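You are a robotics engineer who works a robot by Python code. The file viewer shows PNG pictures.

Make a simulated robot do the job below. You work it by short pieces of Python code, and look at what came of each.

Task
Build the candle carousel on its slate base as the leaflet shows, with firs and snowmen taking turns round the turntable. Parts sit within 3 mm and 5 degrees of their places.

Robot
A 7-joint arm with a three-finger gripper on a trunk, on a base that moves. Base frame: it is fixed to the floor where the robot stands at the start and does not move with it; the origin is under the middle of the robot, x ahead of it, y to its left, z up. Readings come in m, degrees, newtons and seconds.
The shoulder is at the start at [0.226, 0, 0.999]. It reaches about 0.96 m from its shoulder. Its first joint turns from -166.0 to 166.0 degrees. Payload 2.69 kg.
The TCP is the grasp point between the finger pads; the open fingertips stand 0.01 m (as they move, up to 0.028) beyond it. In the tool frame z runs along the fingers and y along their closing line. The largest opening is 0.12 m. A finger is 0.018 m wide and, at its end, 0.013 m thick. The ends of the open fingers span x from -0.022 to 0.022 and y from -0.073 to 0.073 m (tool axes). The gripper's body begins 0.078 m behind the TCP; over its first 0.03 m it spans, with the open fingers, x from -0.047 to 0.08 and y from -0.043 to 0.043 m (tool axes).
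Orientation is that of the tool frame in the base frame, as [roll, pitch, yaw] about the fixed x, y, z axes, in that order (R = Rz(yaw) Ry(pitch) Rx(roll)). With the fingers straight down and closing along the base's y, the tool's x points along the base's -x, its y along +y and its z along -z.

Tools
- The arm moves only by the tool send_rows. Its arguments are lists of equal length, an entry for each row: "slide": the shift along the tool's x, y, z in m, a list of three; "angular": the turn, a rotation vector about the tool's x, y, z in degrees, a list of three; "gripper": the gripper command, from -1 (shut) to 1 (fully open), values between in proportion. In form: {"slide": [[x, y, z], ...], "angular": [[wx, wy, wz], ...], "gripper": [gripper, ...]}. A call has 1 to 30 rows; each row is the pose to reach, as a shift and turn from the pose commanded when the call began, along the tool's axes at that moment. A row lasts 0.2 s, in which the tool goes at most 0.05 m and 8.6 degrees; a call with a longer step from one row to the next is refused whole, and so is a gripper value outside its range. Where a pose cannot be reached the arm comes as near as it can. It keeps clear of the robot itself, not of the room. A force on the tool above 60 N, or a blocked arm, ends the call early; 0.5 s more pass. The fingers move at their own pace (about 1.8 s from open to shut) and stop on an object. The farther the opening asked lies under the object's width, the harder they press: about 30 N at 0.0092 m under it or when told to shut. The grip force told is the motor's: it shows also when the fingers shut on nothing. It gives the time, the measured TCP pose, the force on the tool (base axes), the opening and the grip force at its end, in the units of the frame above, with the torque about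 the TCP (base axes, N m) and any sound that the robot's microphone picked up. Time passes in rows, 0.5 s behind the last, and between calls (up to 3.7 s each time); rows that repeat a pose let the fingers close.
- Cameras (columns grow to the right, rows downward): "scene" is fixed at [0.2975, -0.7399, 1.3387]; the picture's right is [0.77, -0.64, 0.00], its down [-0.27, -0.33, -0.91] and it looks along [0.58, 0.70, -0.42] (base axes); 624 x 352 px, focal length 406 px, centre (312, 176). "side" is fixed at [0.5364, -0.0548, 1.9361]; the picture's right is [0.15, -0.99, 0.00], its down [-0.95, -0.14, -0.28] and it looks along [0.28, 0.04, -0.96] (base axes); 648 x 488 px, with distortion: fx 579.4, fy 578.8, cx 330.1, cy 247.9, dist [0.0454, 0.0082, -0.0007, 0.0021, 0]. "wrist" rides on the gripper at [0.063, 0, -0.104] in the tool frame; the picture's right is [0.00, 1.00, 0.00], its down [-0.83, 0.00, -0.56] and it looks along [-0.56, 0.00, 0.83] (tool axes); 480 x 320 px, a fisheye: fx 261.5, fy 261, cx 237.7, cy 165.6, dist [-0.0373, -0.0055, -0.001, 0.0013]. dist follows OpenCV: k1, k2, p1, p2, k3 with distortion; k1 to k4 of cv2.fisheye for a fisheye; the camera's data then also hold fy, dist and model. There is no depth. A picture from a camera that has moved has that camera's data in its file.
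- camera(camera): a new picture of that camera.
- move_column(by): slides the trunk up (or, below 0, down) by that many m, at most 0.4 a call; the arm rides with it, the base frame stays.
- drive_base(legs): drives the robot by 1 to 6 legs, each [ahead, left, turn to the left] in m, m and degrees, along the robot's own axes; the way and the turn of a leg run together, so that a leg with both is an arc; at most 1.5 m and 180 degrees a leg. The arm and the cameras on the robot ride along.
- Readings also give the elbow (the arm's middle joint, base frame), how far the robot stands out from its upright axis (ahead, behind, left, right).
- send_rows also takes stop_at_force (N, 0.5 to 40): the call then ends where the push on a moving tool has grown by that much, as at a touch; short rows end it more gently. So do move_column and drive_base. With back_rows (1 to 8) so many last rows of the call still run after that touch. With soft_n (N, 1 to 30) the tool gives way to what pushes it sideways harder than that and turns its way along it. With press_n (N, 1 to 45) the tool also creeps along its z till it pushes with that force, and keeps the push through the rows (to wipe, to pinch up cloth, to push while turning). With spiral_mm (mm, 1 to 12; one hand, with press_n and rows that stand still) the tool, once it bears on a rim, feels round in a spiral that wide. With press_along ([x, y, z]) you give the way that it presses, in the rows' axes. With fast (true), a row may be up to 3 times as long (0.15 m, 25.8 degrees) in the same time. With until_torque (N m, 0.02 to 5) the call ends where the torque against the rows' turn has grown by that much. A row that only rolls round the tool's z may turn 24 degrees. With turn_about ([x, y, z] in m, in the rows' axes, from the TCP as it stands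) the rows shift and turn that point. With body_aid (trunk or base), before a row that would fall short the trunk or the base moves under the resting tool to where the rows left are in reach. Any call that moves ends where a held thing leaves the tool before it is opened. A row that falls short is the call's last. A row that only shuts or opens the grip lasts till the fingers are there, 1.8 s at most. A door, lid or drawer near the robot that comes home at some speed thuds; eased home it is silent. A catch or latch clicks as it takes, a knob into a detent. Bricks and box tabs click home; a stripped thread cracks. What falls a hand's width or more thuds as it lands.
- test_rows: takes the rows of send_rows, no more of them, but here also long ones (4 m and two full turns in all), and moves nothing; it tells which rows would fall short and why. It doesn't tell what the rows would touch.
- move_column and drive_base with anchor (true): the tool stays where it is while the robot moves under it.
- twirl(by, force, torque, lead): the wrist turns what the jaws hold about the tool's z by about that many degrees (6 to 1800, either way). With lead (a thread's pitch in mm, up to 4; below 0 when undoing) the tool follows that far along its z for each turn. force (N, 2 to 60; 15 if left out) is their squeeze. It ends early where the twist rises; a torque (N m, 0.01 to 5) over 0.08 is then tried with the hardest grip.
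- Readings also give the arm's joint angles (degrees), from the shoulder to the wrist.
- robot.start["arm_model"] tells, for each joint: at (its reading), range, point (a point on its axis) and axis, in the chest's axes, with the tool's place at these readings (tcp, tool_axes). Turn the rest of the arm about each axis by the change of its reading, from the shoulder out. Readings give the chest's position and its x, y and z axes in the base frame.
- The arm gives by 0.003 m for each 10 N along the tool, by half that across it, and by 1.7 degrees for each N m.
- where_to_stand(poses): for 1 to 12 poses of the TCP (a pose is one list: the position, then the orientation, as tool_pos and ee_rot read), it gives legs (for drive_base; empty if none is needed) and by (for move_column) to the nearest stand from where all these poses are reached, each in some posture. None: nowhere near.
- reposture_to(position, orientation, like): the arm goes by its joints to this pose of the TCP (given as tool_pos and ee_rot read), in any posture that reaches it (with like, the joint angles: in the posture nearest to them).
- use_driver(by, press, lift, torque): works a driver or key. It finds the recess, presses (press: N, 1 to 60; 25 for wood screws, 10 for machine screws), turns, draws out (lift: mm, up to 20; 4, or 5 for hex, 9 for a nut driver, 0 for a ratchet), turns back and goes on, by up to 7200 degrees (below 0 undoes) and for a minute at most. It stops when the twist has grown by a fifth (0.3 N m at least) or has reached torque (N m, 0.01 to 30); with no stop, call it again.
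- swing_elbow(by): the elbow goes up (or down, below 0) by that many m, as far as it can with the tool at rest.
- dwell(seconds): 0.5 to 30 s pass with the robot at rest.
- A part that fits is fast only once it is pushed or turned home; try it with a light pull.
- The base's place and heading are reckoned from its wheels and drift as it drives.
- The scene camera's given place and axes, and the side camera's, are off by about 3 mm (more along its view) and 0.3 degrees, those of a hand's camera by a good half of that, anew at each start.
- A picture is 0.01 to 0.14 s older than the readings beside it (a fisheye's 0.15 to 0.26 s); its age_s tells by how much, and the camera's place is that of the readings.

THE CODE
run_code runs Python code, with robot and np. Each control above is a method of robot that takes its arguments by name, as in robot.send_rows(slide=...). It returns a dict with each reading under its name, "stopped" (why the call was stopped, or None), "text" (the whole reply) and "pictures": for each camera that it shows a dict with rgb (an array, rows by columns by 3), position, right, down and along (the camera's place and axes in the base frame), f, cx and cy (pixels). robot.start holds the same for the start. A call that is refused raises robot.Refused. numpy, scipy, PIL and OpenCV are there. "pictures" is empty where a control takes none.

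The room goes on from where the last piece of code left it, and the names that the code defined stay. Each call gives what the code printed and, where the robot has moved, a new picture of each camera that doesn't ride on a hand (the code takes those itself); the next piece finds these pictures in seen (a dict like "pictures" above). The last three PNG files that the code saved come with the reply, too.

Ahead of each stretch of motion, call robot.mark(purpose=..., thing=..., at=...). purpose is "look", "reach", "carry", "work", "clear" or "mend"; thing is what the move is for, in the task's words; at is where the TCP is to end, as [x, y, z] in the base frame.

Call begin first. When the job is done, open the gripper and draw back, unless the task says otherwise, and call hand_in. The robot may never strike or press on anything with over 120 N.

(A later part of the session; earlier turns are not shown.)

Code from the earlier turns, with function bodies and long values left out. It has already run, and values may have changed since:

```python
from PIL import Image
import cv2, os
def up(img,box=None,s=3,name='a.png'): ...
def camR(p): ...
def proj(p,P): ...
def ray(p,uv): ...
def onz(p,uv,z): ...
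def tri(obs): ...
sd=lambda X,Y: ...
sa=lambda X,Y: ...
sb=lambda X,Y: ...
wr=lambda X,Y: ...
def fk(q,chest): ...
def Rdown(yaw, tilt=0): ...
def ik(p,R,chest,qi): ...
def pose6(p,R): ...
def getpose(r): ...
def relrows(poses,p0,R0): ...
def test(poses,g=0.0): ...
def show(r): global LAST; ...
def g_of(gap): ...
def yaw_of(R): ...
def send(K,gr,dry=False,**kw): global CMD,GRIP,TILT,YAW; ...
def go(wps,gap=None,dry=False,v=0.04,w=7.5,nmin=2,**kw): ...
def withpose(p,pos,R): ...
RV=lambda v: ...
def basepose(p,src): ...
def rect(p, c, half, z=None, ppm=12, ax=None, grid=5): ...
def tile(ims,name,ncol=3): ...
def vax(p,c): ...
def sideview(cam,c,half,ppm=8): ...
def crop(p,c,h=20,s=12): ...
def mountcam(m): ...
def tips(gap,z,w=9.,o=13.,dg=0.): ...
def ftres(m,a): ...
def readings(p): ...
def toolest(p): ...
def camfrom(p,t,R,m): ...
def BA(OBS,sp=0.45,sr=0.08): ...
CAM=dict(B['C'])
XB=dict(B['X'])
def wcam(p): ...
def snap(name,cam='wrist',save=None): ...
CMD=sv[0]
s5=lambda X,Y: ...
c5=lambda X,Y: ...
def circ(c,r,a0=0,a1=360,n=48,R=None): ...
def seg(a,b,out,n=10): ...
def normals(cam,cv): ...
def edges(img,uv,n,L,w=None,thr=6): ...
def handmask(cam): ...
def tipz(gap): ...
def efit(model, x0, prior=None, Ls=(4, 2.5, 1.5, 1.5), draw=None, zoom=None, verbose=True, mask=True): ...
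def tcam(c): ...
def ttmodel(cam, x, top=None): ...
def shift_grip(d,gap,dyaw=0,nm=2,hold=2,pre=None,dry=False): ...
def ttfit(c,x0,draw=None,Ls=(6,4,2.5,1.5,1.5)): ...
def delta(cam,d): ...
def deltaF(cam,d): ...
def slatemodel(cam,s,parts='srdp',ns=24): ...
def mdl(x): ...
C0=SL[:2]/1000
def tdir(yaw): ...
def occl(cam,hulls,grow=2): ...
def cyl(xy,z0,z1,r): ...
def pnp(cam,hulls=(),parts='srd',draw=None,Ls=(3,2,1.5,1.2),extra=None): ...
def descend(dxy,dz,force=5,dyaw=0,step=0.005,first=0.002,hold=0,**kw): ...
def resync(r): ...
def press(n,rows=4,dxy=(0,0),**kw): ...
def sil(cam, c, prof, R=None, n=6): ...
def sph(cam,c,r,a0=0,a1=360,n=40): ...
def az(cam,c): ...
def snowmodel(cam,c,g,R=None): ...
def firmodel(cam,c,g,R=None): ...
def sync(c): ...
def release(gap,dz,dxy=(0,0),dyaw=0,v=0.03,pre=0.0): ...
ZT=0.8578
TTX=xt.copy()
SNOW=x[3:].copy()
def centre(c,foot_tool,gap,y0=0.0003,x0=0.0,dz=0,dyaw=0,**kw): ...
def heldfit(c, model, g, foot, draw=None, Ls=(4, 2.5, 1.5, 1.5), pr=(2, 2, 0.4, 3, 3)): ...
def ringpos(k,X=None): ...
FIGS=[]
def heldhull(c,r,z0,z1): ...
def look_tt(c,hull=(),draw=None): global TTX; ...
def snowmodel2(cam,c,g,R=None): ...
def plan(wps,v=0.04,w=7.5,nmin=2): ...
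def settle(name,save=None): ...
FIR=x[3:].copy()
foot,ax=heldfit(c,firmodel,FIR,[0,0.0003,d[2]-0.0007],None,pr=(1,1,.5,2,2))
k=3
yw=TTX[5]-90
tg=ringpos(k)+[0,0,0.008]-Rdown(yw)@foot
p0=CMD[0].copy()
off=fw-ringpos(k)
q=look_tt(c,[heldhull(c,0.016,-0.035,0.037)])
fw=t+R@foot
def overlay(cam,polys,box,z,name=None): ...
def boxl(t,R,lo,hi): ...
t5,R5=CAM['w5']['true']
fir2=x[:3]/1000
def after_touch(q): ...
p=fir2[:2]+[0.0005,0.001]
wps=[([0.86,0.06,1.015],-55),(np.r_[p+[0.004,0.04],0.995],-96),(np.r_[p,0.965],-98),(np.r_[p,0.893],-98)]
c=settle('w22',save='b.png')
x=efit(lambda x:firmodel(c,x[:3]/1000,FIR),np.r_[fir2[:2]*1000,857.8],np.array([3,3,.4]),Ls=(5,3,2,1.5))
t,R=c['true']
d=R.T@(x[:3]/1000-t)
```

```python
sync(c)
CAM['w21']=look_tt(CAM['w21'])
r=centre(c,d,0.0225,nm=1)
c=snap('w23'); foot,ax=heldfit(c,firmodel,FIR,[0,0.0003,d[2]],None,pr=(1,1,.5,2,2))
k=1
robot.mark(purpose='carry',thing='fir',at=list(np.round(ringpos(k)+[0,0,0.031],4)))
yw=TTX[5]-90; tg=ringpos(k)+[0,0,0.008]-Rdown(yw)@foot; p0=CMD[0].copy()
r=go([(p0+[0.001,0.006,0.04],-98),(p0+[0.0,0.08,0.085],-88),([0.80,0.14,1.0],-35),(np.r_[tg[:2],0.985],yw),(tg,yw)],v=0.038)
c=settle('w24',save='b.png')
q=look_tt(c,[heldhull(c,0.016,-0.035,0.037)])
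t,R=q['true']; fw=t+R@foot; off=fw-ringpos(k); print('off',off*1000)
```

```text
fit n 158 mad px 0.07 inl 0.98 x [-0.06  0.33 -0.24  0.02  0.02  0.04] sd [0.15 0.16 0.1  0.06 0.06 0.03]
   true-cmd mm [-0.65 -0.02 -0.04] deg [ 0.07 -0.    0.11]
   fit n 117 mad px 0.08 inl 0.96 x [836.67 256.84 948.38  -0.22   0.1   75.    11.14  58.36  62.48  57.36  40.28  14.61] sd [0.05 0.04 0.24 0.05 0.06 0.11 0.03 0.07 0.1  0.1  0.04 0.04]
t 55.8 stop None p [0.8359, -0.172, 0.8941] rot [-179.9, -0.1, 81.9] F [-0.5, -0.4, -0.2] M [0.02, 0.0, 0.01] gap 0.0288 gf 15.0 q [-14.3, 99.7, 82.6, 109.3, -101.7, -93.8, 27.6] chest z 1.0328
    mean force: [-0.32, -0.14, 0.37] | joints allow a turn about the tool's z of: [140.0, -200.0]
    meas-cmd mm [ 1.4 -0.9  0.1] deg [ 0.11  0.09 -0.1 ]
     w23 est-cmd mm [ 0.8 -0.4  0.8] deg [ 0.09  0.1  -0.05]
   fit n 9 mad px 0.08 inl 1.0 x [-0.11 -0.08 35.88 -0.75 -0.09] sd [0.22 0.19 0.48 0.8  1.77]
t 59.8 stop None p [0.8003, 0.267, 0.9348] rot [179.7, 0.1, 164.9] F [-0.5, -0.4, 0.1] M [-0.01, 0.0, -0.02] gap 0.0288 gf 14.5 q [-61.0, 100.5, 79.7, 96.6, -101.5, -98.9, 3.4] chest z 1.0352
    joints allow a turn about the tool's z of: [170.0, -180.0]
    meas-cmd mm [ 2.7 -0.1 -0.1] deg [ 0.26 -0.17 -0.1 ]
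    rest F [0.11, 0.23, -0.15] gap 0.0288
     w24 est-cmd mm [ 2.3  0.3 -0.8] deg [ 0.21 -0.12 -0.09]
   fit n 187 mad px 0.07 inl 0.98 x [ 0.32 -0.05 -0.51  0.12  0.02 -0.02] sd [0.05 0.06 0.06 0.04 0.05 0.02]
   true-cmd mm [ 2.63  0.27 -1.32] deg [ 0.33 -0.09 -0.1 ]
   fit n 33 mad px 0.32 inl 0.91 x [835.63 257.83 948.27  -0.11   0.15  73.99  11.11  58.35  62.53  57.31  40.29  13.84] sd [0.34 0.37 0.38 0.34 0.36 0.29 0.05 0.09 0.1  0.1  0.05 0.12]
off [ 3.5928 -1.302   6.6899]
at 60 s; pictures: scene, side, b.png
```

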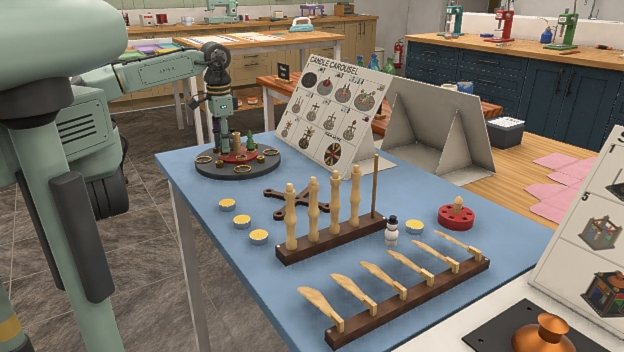

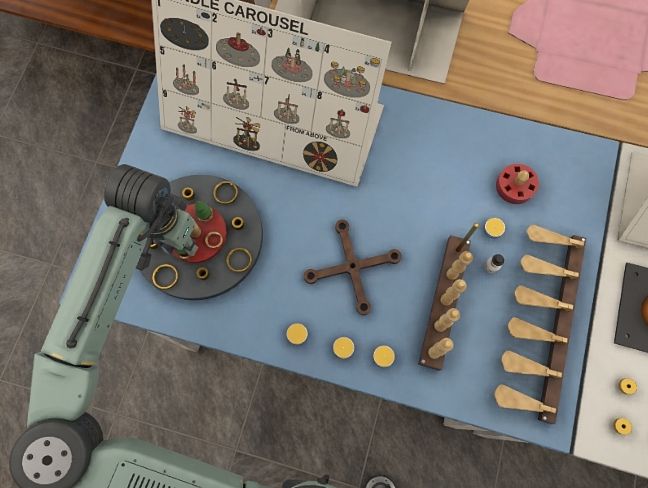

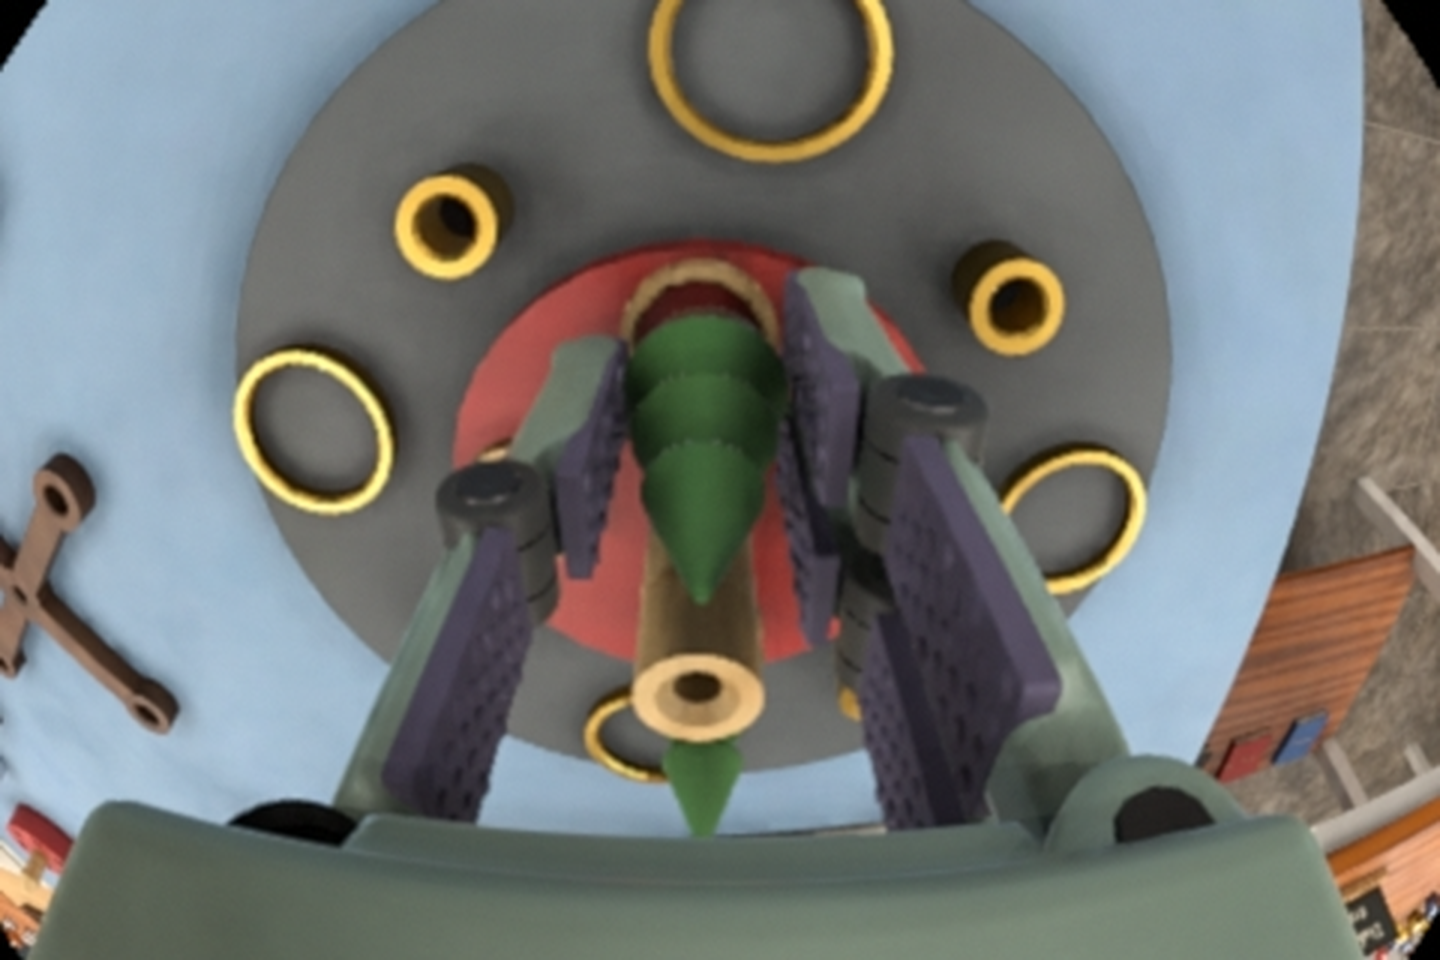

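```python
TTX[:6]=[836.67,256.84,948.38,-0.22,0.1,75.0]
rp=ringpos(k); a=az(q,rp)
x=efit(lambda x:[(q,circ(np.r_[x/1000,rp[2]],0.0150,a+110,a+250,n=30),('ridge',[0,1,0]))],rp[:2]*1000,np.array([1.,1]),Ls=(3,2),draw='a.png',mask=False); print(rp*1000)
def firmodel2(cam,c,g,R=None):
    rb,r3,z3,r1,z1,zt=g; R=np.eye(3) if R is None else R; Z=R[:,2]/1000; a=az(cam,c); w=[.9,-1,.1]
    return [(cam,circ(c+Z*z3,r3/1000,a+115,a+245,n=24,R=R),w)]+[(cam,cv,w) for cv in sil(cam,c,[(r1*.92,z1+.08*(zt-z1)),(r1*.15,zt-.15*(zt-z1))],R,10)]
f2,ax=heldfit(c,firmodel2,FIR,[0.0001,0.0003,0.0358],'b.png',pr=(1,1,.3,1,1))
f1,ax=heldfit(CAM['w19'],firmodel2,FIR,[0.0001,0.0003,0.0358],None,pr=(1,1,.3,1,1))
print((t+R@f2-rp)*1000)
```

```text
fit n 30 mad px 0.31 inl 0.8 x [799.01 266.9 ] sd [0.05 0.07]
[797.6535 267.0476 891.0955]
   fit n 41 mad px 0.16 inl 0.93 x [ 0.82  0.12 35.63 -0.14  1.25] sd [0.08 0.11 0.28 0.12 0.26]
   fit n 34 mad px 0.13 inl 1.0 x [ 0.84  0.66 35.82  0.41  0.75] sd [0.09 0.12 0.29 0.12 0.26]
[1.8506 0.9094 6.8765]
at 60 s; pictures: a.png, b.png
```

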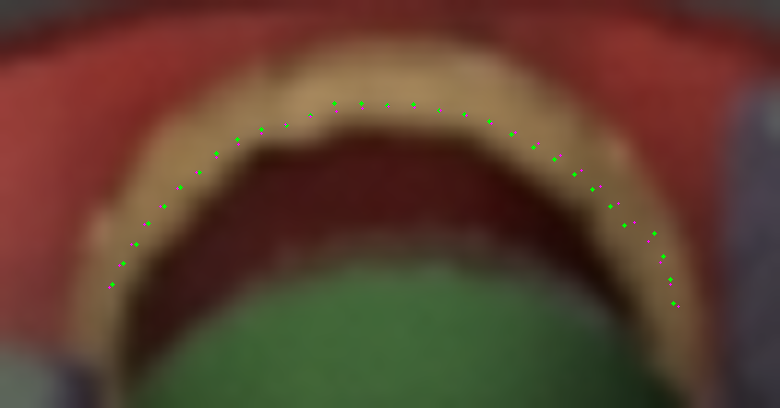

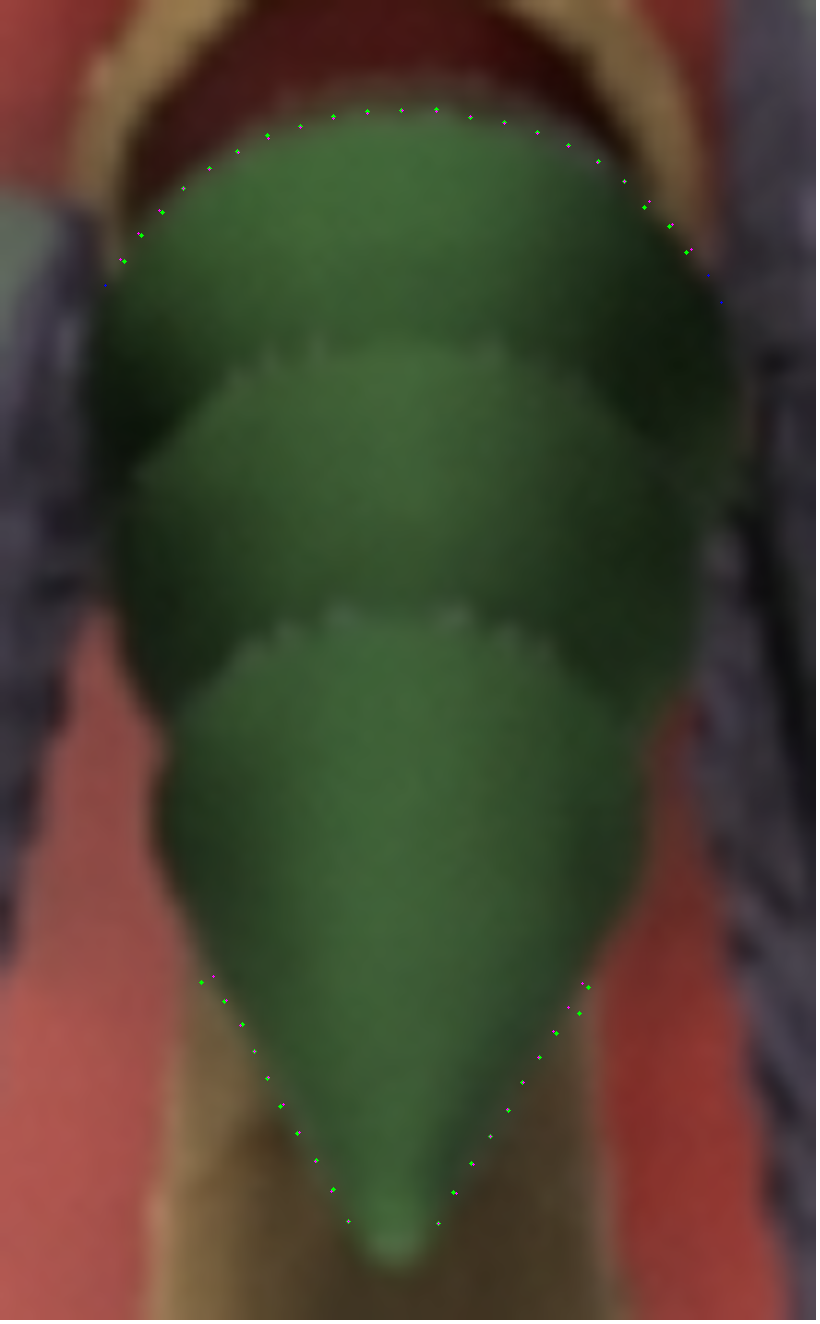

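```python
foot=np.array([0.00025,0.0002,0.0358]); off=t+R@foot-rp; print(off*1000)
sync(q)
r=descend(-off[:2],off[2]+0.0075,force=2.5,step=0.003,first=0.001)
c=snap('w25'); q=pnp(c,[cyl(C0,0.879,0.892,0.06),cyl(C0,0.88,0.949,0.012),heldhull(c,0.016,-0.035,0.037)]+FIGS); t,R=q['true']; print('off',(t+R@foot-rp)*1000)
up(c['rgb'],(140,50,340,250),5,'a.png')
x=efit(lambda x:sum([snowmodel(CAM[n],x[:3]/1000,SNOW) for n in('side','scene')],[]),[861,-308,857.8],np.array([3,3,.5]),Ls=(2.5,2,1.5),draw='b.png',zoom=10)
snow2=x[:3]/1000
```

```text
[2.4194 0.835  6.7107]
t 62.2 stop stopped in row 6: the force on the tool changed by as much as was asked; the commanded pose now lies on the row's line, as far along as the tool got p [0.7984, 0.2666, 0.9216] rot [179.8, 0.1, 164.9] F [-0.3, 1.0, 1.3] M [0.0, 0.0, -0.02] gap 0.0288 gf 14.8 q [-61.5, 99.3, 80.3, 97.8, -100.4, -98.2, 3.0] chest z 1.0352
    joints allow a turn about the tool's z of: [170.0, -180.0] | stopped in row 6: the force on the tool changed by as much as was asked; the commanded pose now lies on the row's line, as far along as the tool got
    meas-cmd mm [0.6 0.  2.2] deg [ 0.17 -0.15 -0.1 ]
     w25 est-cmd mm [0.1 0.1 0.4] deg [ 0.18 -0.03 -0.12]
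   fit n 182 mad px 0.08 inl 0.99 x [-0.14 -0.15 -0.48  0.15 -0.01  0.01] sd [0.05 0.05 0.05 0.04 0.05 0.02]
   true-cmd mm [-0.07 -0.   -0.06] deg [ 0.34 -0.04 -0.1 ]
off [-0.1027 -0.0018 -5.3508]
   fit n 158 mad px 0.15 inl 0.97 x [ 860.95 -309.34  857.45] sd [0.1  0.08 0.13]
at 62 s; pictures: scene, side, a.png, b.png
```

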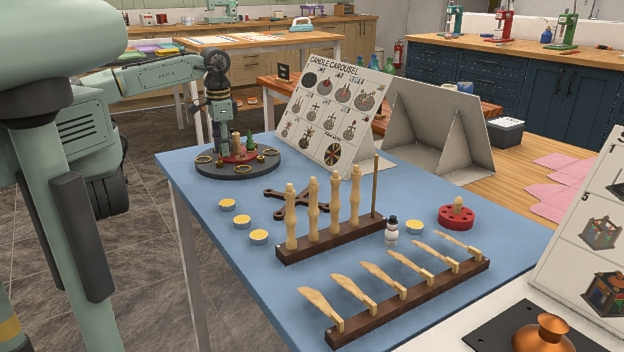

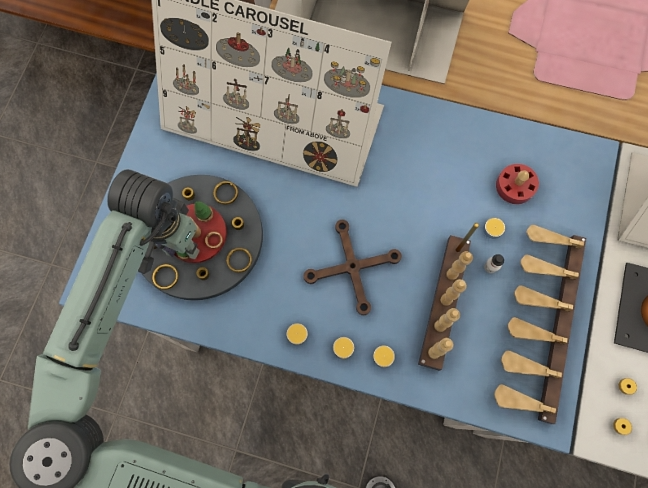

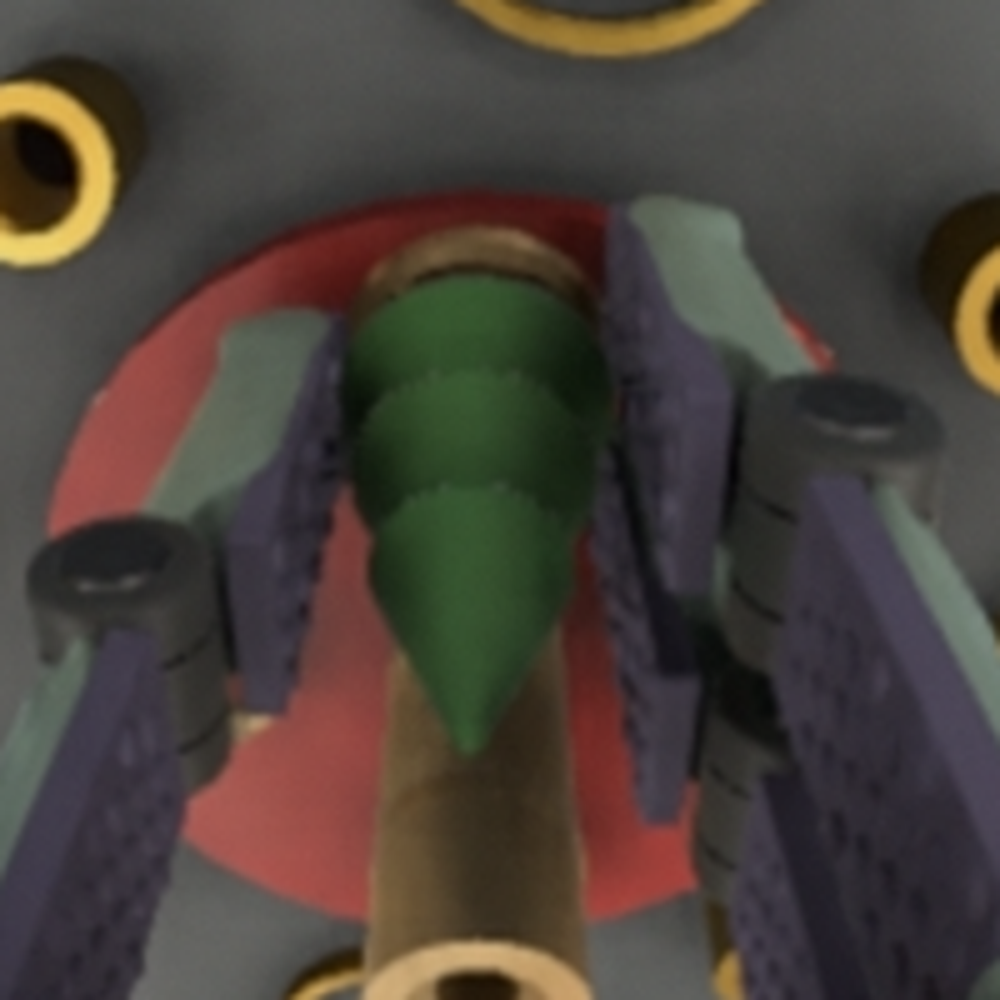

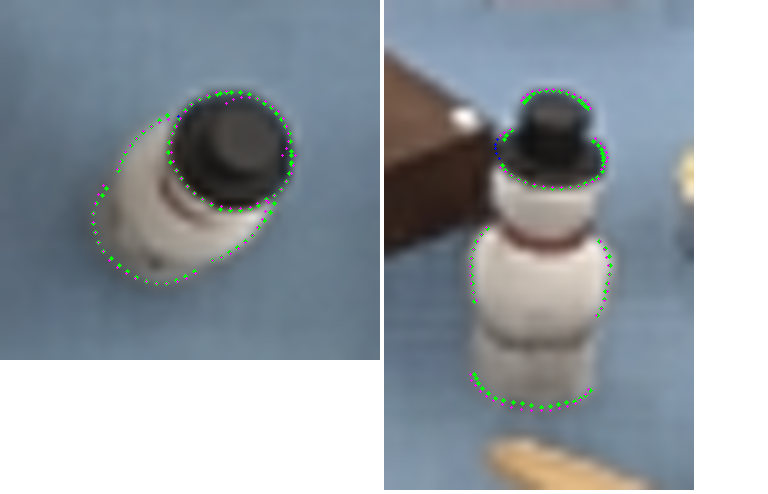

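```python
after_touch(q); FIGS.append(cyl(ringpos(1),0.886,0.957,0.016))
robot.mark(purpose='clear',thing='fir',at=[0.798,0.267,1.0])
r=release(0.041,0.078)
c=snap('w26',save='a.png'); CAM['w26']=look_tt(c)
robot.mark(purpose='reach',thing='snowman',at=[0.861,-0.309,0.9])
p=snow2[:2]+[0.0015,0.0]
wps=[([0.82,0.05,1.07],25),([0.85,-0.22,1.09],74),(np.r_[p,1.05],82),(np.r_[p,0.899],82)]
print(go(wps,gap=0.046,v=0.04,dry=True))
r=go(wps,gap=0.046,v=0.04)
c=settle('w27',save='b.png')
x=efit(lambda x:snowmodel(c,x[:3]/1000,SNOW),np.r_[snow2[:2]*1000,857.8],np.array([3,3,.4]),Ls=(6,3,2,1.5))
t,R=c['true']; d=R.T@(x[:3]/1000-t); print('foot in tool',d*1000)
```

```text
t 64.4 stop None p [0.7978, 0.2672, 1.0009] rot [179.8, 0.1, 164.9] F [0.1, -0.5, 0.3] M [0.03, 0.01, 0.02] gap 0.041 gf 0.2 q [-59.9, 105.1, 74.7, 92.0, -105.9, -104.2, 4.6] chest z 1.0348
    joints allow a turn about the tool's z of: [170.0, -180.0]
    meas-cmd mm [0.1 0.6 1.9] deg [ 0.17 -0.15 -0.1 ]
     w26 est-cmd mm [0.  0.3 1.5] deg [ 0.19 -0.04 -0.13]
   fit n 195 mad px 0.06 inl 0.99 x [ 0.92 -0.19 -1.26  0.07 -0.04  0.07] sd [0.12 0.13 0.1  0.05 0.05 0.03]
   true-cmd mm [0.93 0.15 0.28] deg [ 0.26 -0.08 -0.06]
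   fit n 51 mad px 0.13 inl 0.98 x [835.21 257.34 948.57  -0.45  -0.73  76.18  11.11  58.33  62.48  57.34  40.32  14.52] sd [0.3  0.31 0.33 0.26 0.25 0.33 0.05 0.08 0.1  0.1  0.05 0.12]
every row is in reach
t 69.3 stop None p [0.8604, -0.3114, 0.9007] rot [179.9, 0.1, -98.0] F [0.0, 0.1, 0.2] M [-0.01, -0.01, 0.02] gap 0.0458 gf 0.1 q [7.9, 105.8, 90.5, 92.1, -105.8, -89.1, -156.2] chest z 1.0347
    joints allow a turn about the tool's z of: [330.0, -20.0]
    meas-cmd mm [-2.1 -2.1  1.7] deg [0.11 0.09 0.  ]
    rest F [-0.02, 0.19, 0.01] gap 0.0458
     w27 est-cmd mm [-1.3 -0.6  1.3] deg [0.12 0.08 0.03]
   fit n 80 mad px 0.26 inl 0.82 x [ 858.91 -305.96  858.14] sd [0.03 0.09 0.14]
foot in tool [-3.5047  2.7457 42.1398]
at 70 s; pictures: scene, side, a.png, b.png
```

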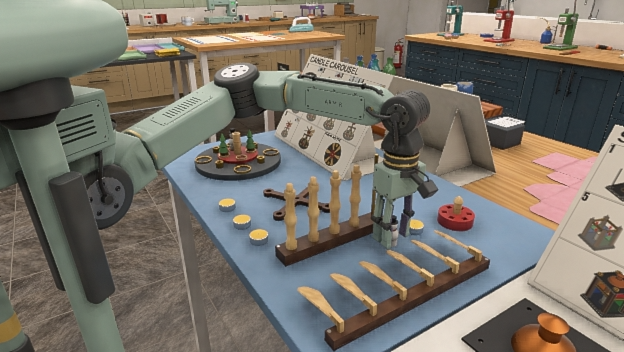

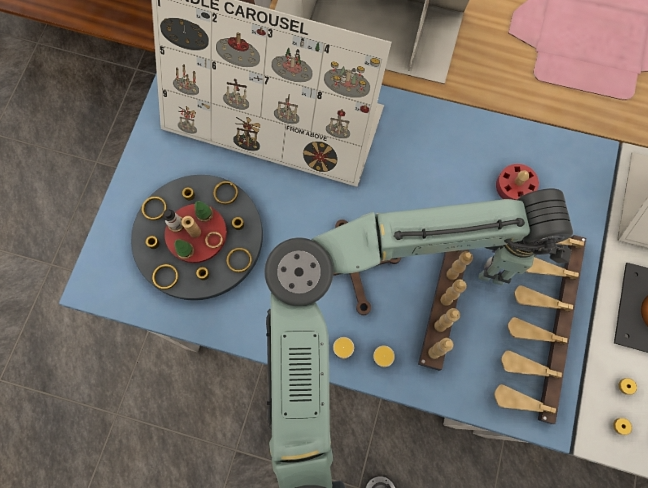

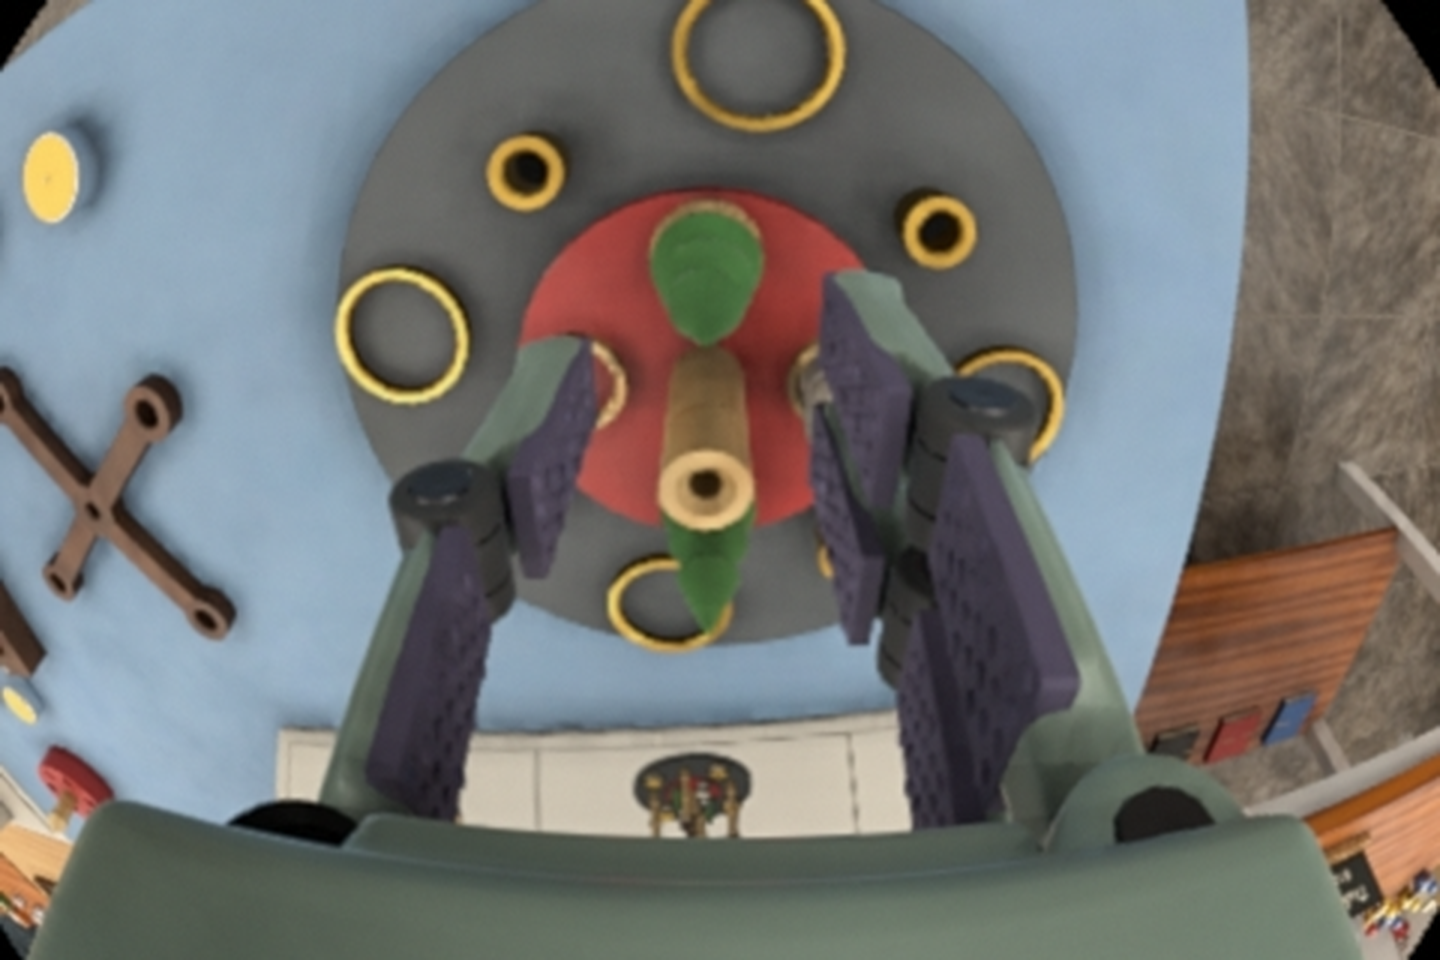

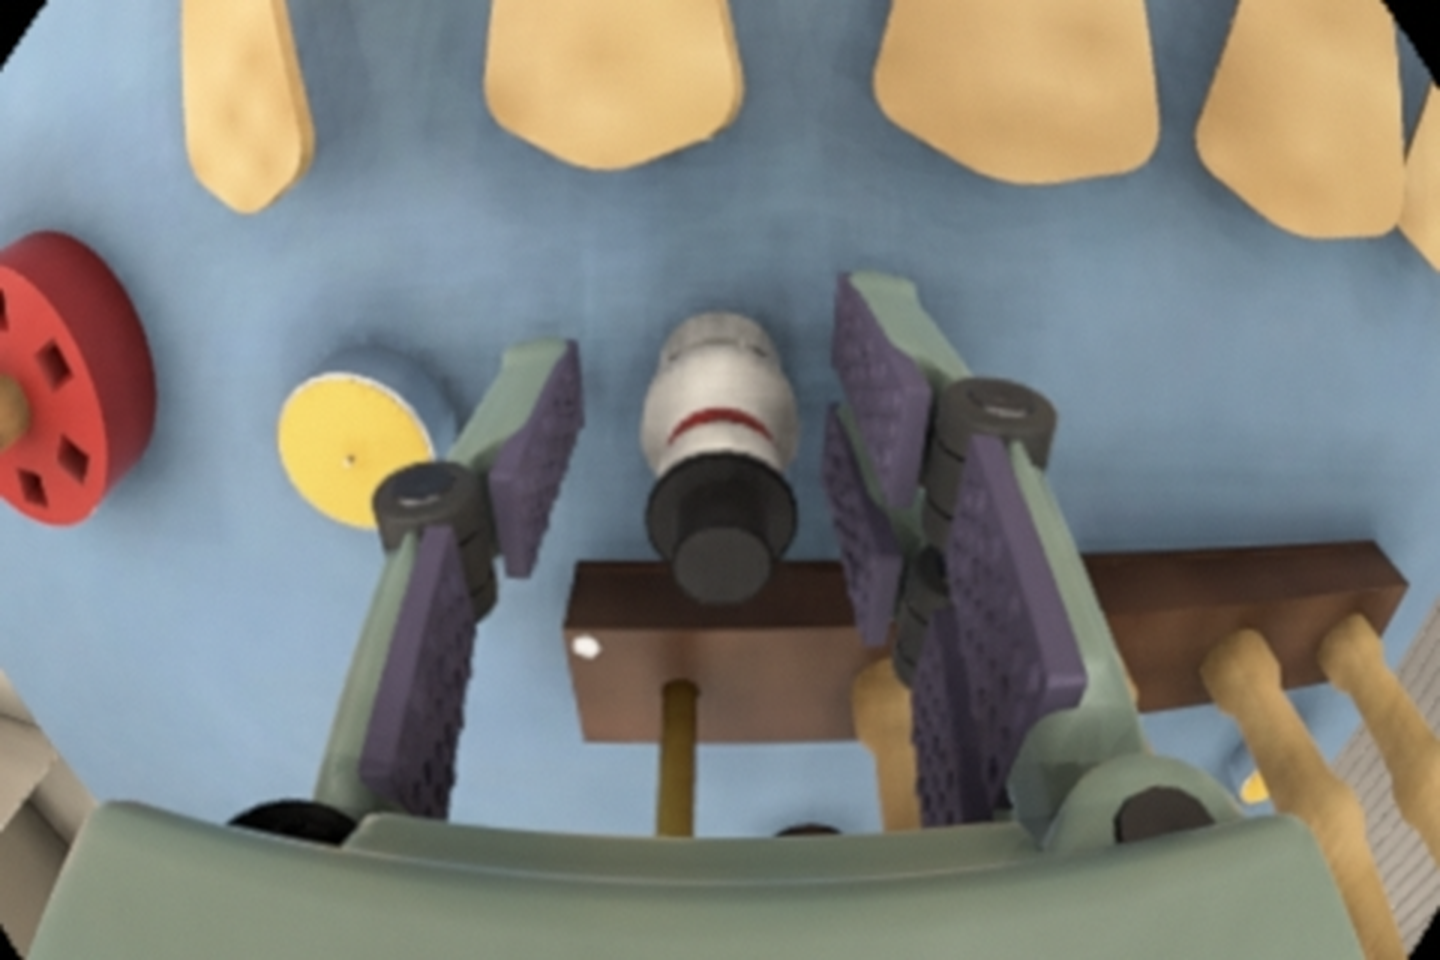

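```python
sync(c)
r=centre(c,d,0.021,nm=3,dz=-0.0005)
c=snap('w28'); foot,ax=heldfit(c,snowmodel,SNOW,[0,0.0003,0.0412],'a.png',pr=(1,1,.5,2,2))
k=2; TTX[:6]=[836.3,256.9,948.4,-0.2,-0.1,75.3]
robot.mark(purpose='carry',thing='snowman',at=list(np.round(ringpos(k)+[0,0,0.037],4)))
yw=TTX[5]; tg=ringpos(k)+[-0.0015,-0.001,0.008]-Rdown(yw)@foot; p0=CMD[0].copy()
r=go([(p0+[0,-0.002,0.15],82),([0.852,-0.25,1.095],81),([0.835,0.02,1.06],78),(np.r_[tg[:2],1.0],yw),(tg,yw)],v=0.04)
c=settle('w29',save='b.png')
q=pnp(c,[cyl(C0,0.879,0.892,0.06),cyl(C0,0.88,0.949,0.012),heldhull(c,0.016,-0.025,0.042)]+FIGS); t,R=q['true']
def ringarc(q,rp,draw=None):
    a=az(q,rp); x=efit(lambda x:[(q,circ(np.r_[x/1000,rp[2]-0.0005],0.0166,a+115,a+245,n=30),[0,-1,0]),(q,circ(np.r_[x/1000,rp[2]-0.0008],0.0132,a+125,a+235,n=24),[0,1,0])],rp[:2]*1000,np.array([1.,1]),Ls=(4,3,2),draw=draw,mask=False); return np.r_[x/1000,rp[2]]
print(ringpos(k)); rp=ringarc(q,ringpos(k),'c.png'); print('off',(t+R@foot-rp)*1000,(t+R@foot-ringpos(k))*1000)
```

```text
t 71.3 stop None p [0.8588, -0.3059, 0.8993] rot [179.9, 0.1, -98.0] F [-0.3, 0.8, 0.6] M [0.03, -0.02, 0.02] gap 0.0259 gf 13.0 q [7.0, 105.7, 90.3, 93.1, -105.7, -89.0, -156.4] chest z 1.0347
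    mean force: [-0.07, 0.29, 0.15] | joints allow a turn about the tool's z of: [330.0, -20.0]
    meas-cmd mm [-0.5  0.2 -0.5] deg [0.11 0.09 0.  ]
     w28 est-cmd mm [-0.8  1.1 -0. ] deg [0.06 0.05 0.  ]
   fit n 49 mad px 0.11 inl 0.8 x [ 0.91 -0.16 41.72 -0.26  0.22] sd [0.09 0.07 0.22 0.09 0.11]
t 76.1 stop None p [0.8273, 0.2191, 0.9415] rot [-179.9, -0.1, -104.6] F [-0.2, -0.2, -0.3] M [-0.03, 0.0, 0.02] gap 0.0259 gf 12.8 q [-55.9, 103.5, 80.9, 97.1, -104.8, -97.1, -93.1] chest z 1.0349
    joints allow a turn about the tool's z of: [260.0, -80.0]
    meas-cmd mm [2.6 1.5 0.6] deg [-0.12 -0.07  0.1 ]
    rest F [0.27, -0.34, -0.13] gap 0.0259
     w29 est-cmd mm [2.  1.7 1. ] deg [-0.12 -0.09  0.18]
   fit n 197 mad px 0.09 inl 0.99 x [ 0.3  -1.49 -0.42 -0.01  0.09  0.11] sd [0.07 0.06 0.06 0.05 0.04 0.02]
   true-cmd mm [2.27 0.17 0.53] deg [-0.13 -0.    0.28]
[0.8262 0.2177 0.8912]
   fit n 53 mad px 0.4 inl 0.62 x [826.43 218.19] sd [0.07 0.05]
off [ 0.5203 -1.4045  8.5284] [ 0.7804 -0.9173  8.5284]
at 77 s; pictures: scene, side, a.png, b.png, c.png
```

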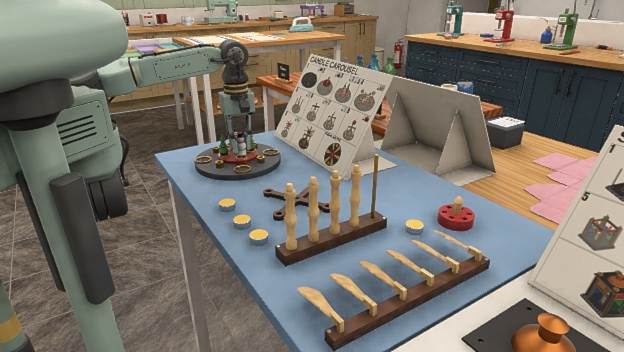

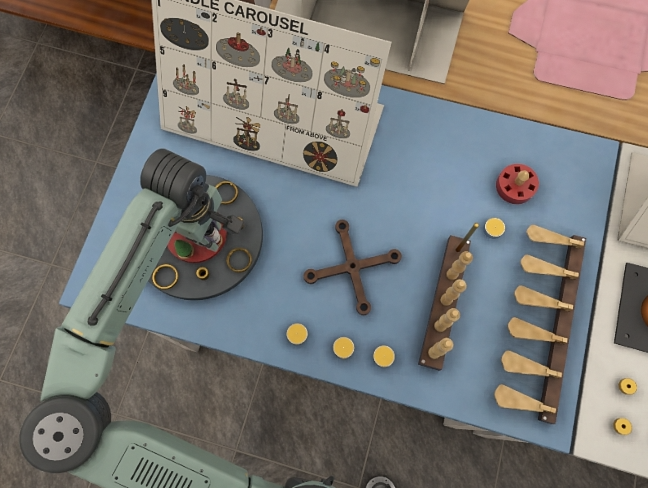

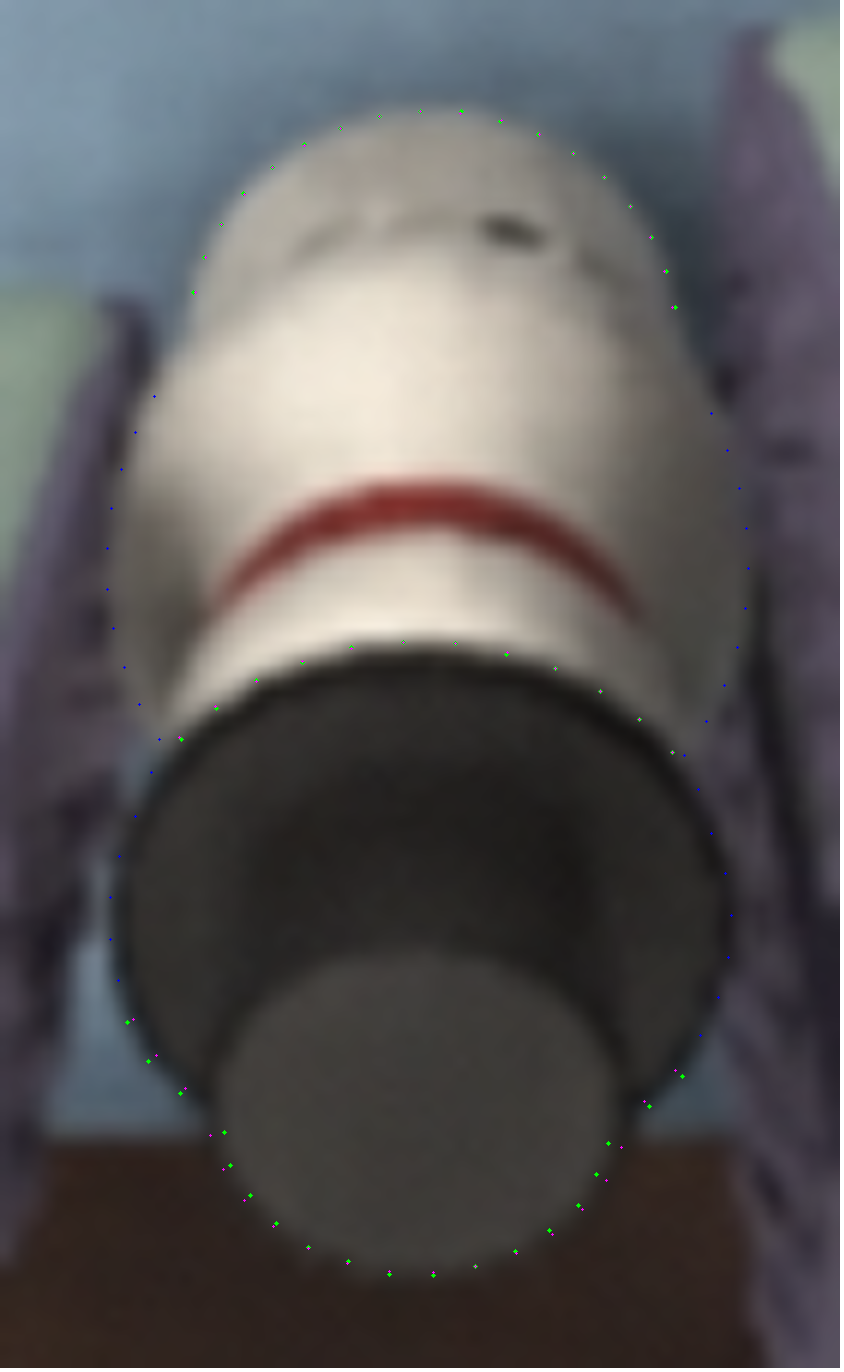

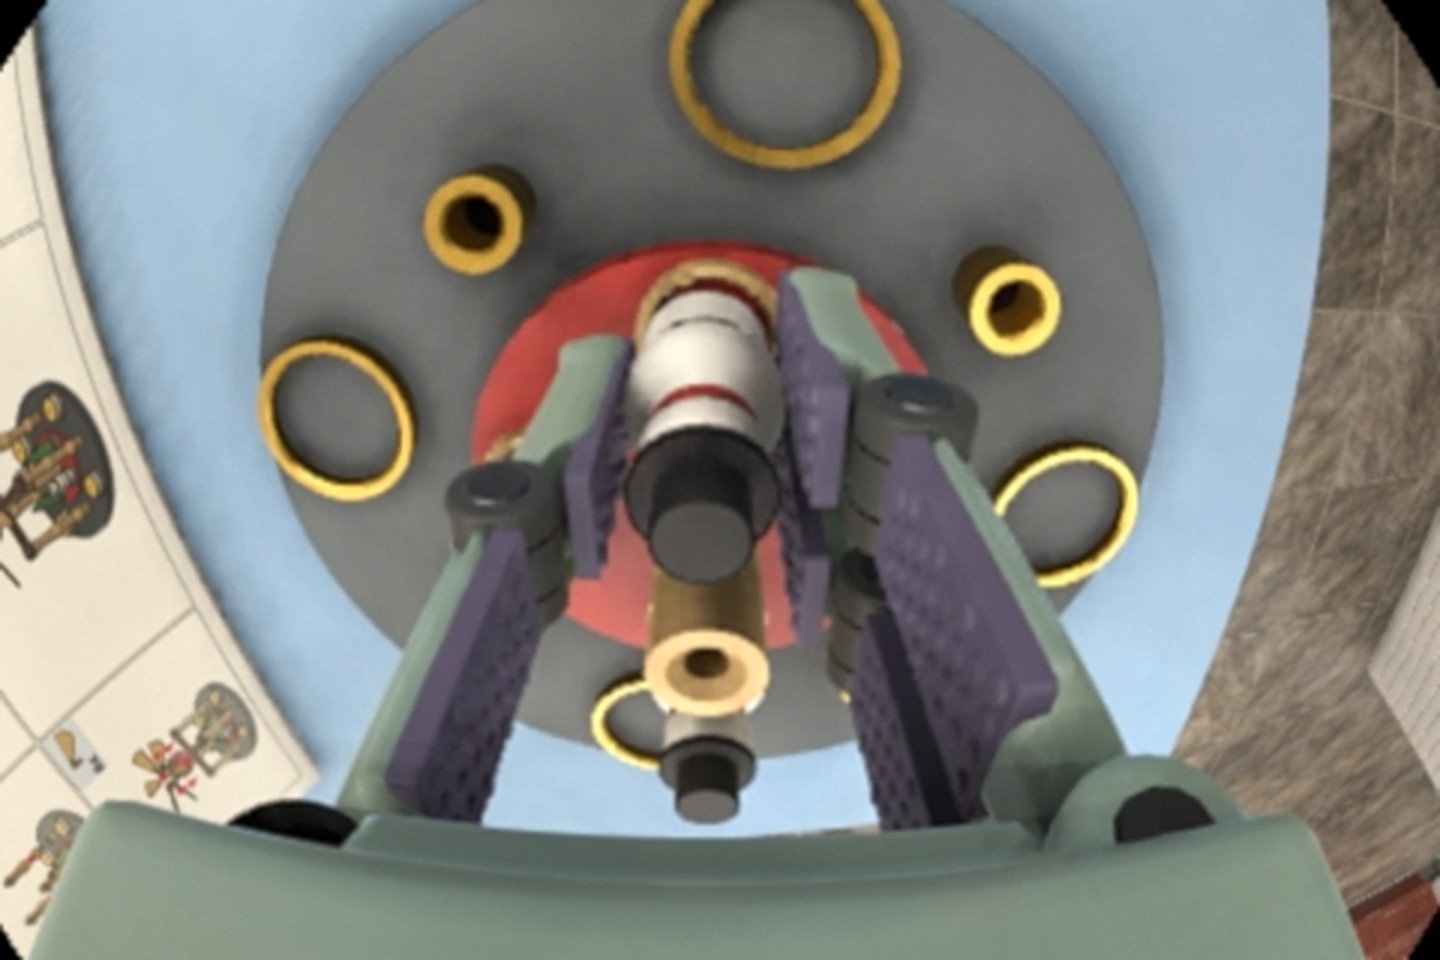

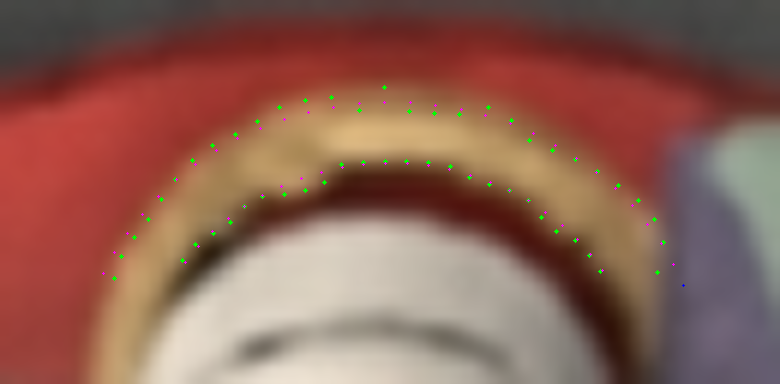

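```python
rp=(rp+ringpos(k))/2; off=t+R@foot-rp
sync(q)
r=descend(-off[:2],off[2]+0.0075,force=2.5,step=0.003,first=0.001)
c=snap('w30'); q=pnp(c,[cyl(C0,0.879,0.892,0.06),cyl(C0,0.88,0.949,0.012),heldhull(c,0.016,-0.025,0.042)]+FIGS); t,R=q['true']; print('off',(t+R@foot-rp)*1000)
up(c['rgb'],(140,50,340,250),5,'a.png')
def candmodel(cam,c,g,R=None,w=[-.6,-.5,.3]):
    R=np.eye(3) if R is None else R
    return [(cam,circ(c+R[:,2]*g[1]/1000,g[0]/1000,n=48,R=R),w)]
CAND=[19.0,16.0]
cands={}
for nm,ns in {'cand1':('side','w2','w26'),'cand2':('side','scene'),'cand3':('side','scene'),'cand4':('w4','w6','w27','side')}.items():
    x=efit(lambda x:sum([candmodel(CAM[n],np.r_[x[:2]/1000,ZT],x[2:]) for n in ns],[]),np.r_[XB[nm][:2]*1000,CAND],np.array([3,3,.3,1]),Ls=(3,2,1.5)); cands[nm]=x[:2]/1000
```

```text
t 78.7 stop stopped in row 7: the force on the tool changed by as much as was asked; the commanded pose now lies on the row's line, as far along as the tool got p [0.8257, 0.2198, 0.9285] rot [-179.9, -0.1, -104.6] F [0.7, 0.0, -0.4] M [-0.03, 0.01, 0.02] gap 0.0259 gf 12.8 q [-56.0, 102.3, 81.7, 97.8, -103.5, -96.3, -93.4] chest z 1.0349
    joints allow a turn about the tool's z of: [260.0, -80.0] | stopped in row 7: the force on the tool changed by as much as was asked; the commanded pose now lies on the row's line, as far along as the tool got
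    meas-cmd mm [-0.7  0.8  3.1] deg [-0.12 -0.07  0.1 ]
     w30 est-cmd mm [-1.   1.1 -0.3] deg [-0.17 -0.06  0.15]
   fit n 188 mad px 0.1 inl 1.0 x [ 1.63 -1.64 -0.47  0.03  0.06  0.1 ] sd [0.05 0.05 0.05 0.04 0.04 0.02]
   true-cmd mm [ 0.61 -0.58 -0.78] deg [-0.15  0.    0.25]
off [ 0.6055 -0.5902 -5.1868]
   fit n 144 mad px 0.1 inl 1.0 x [677.36  34.49  18.99  15.5 ] sd [0.06 0.1  0.04 0.12]
   fit n 96 mad px 0.08 inl 1.0 x [665.51 -53.57  19.    13.5 ] sd [0.1  0.11 0.07 0.16]
   fit n 96 mad px 0.08 inl 1.0 x [ 661.26 -128.03   19.06   13.38] sd [0.1  0.1  0.07 0.16]
   fit n 158 mad px 0.21 inl 0.95 x [ 937.06 -308.04   18.97   16.71] sd [0.05 0.06 0.04 0.07]
at 79 s; pictures: scene, side, a.png
```

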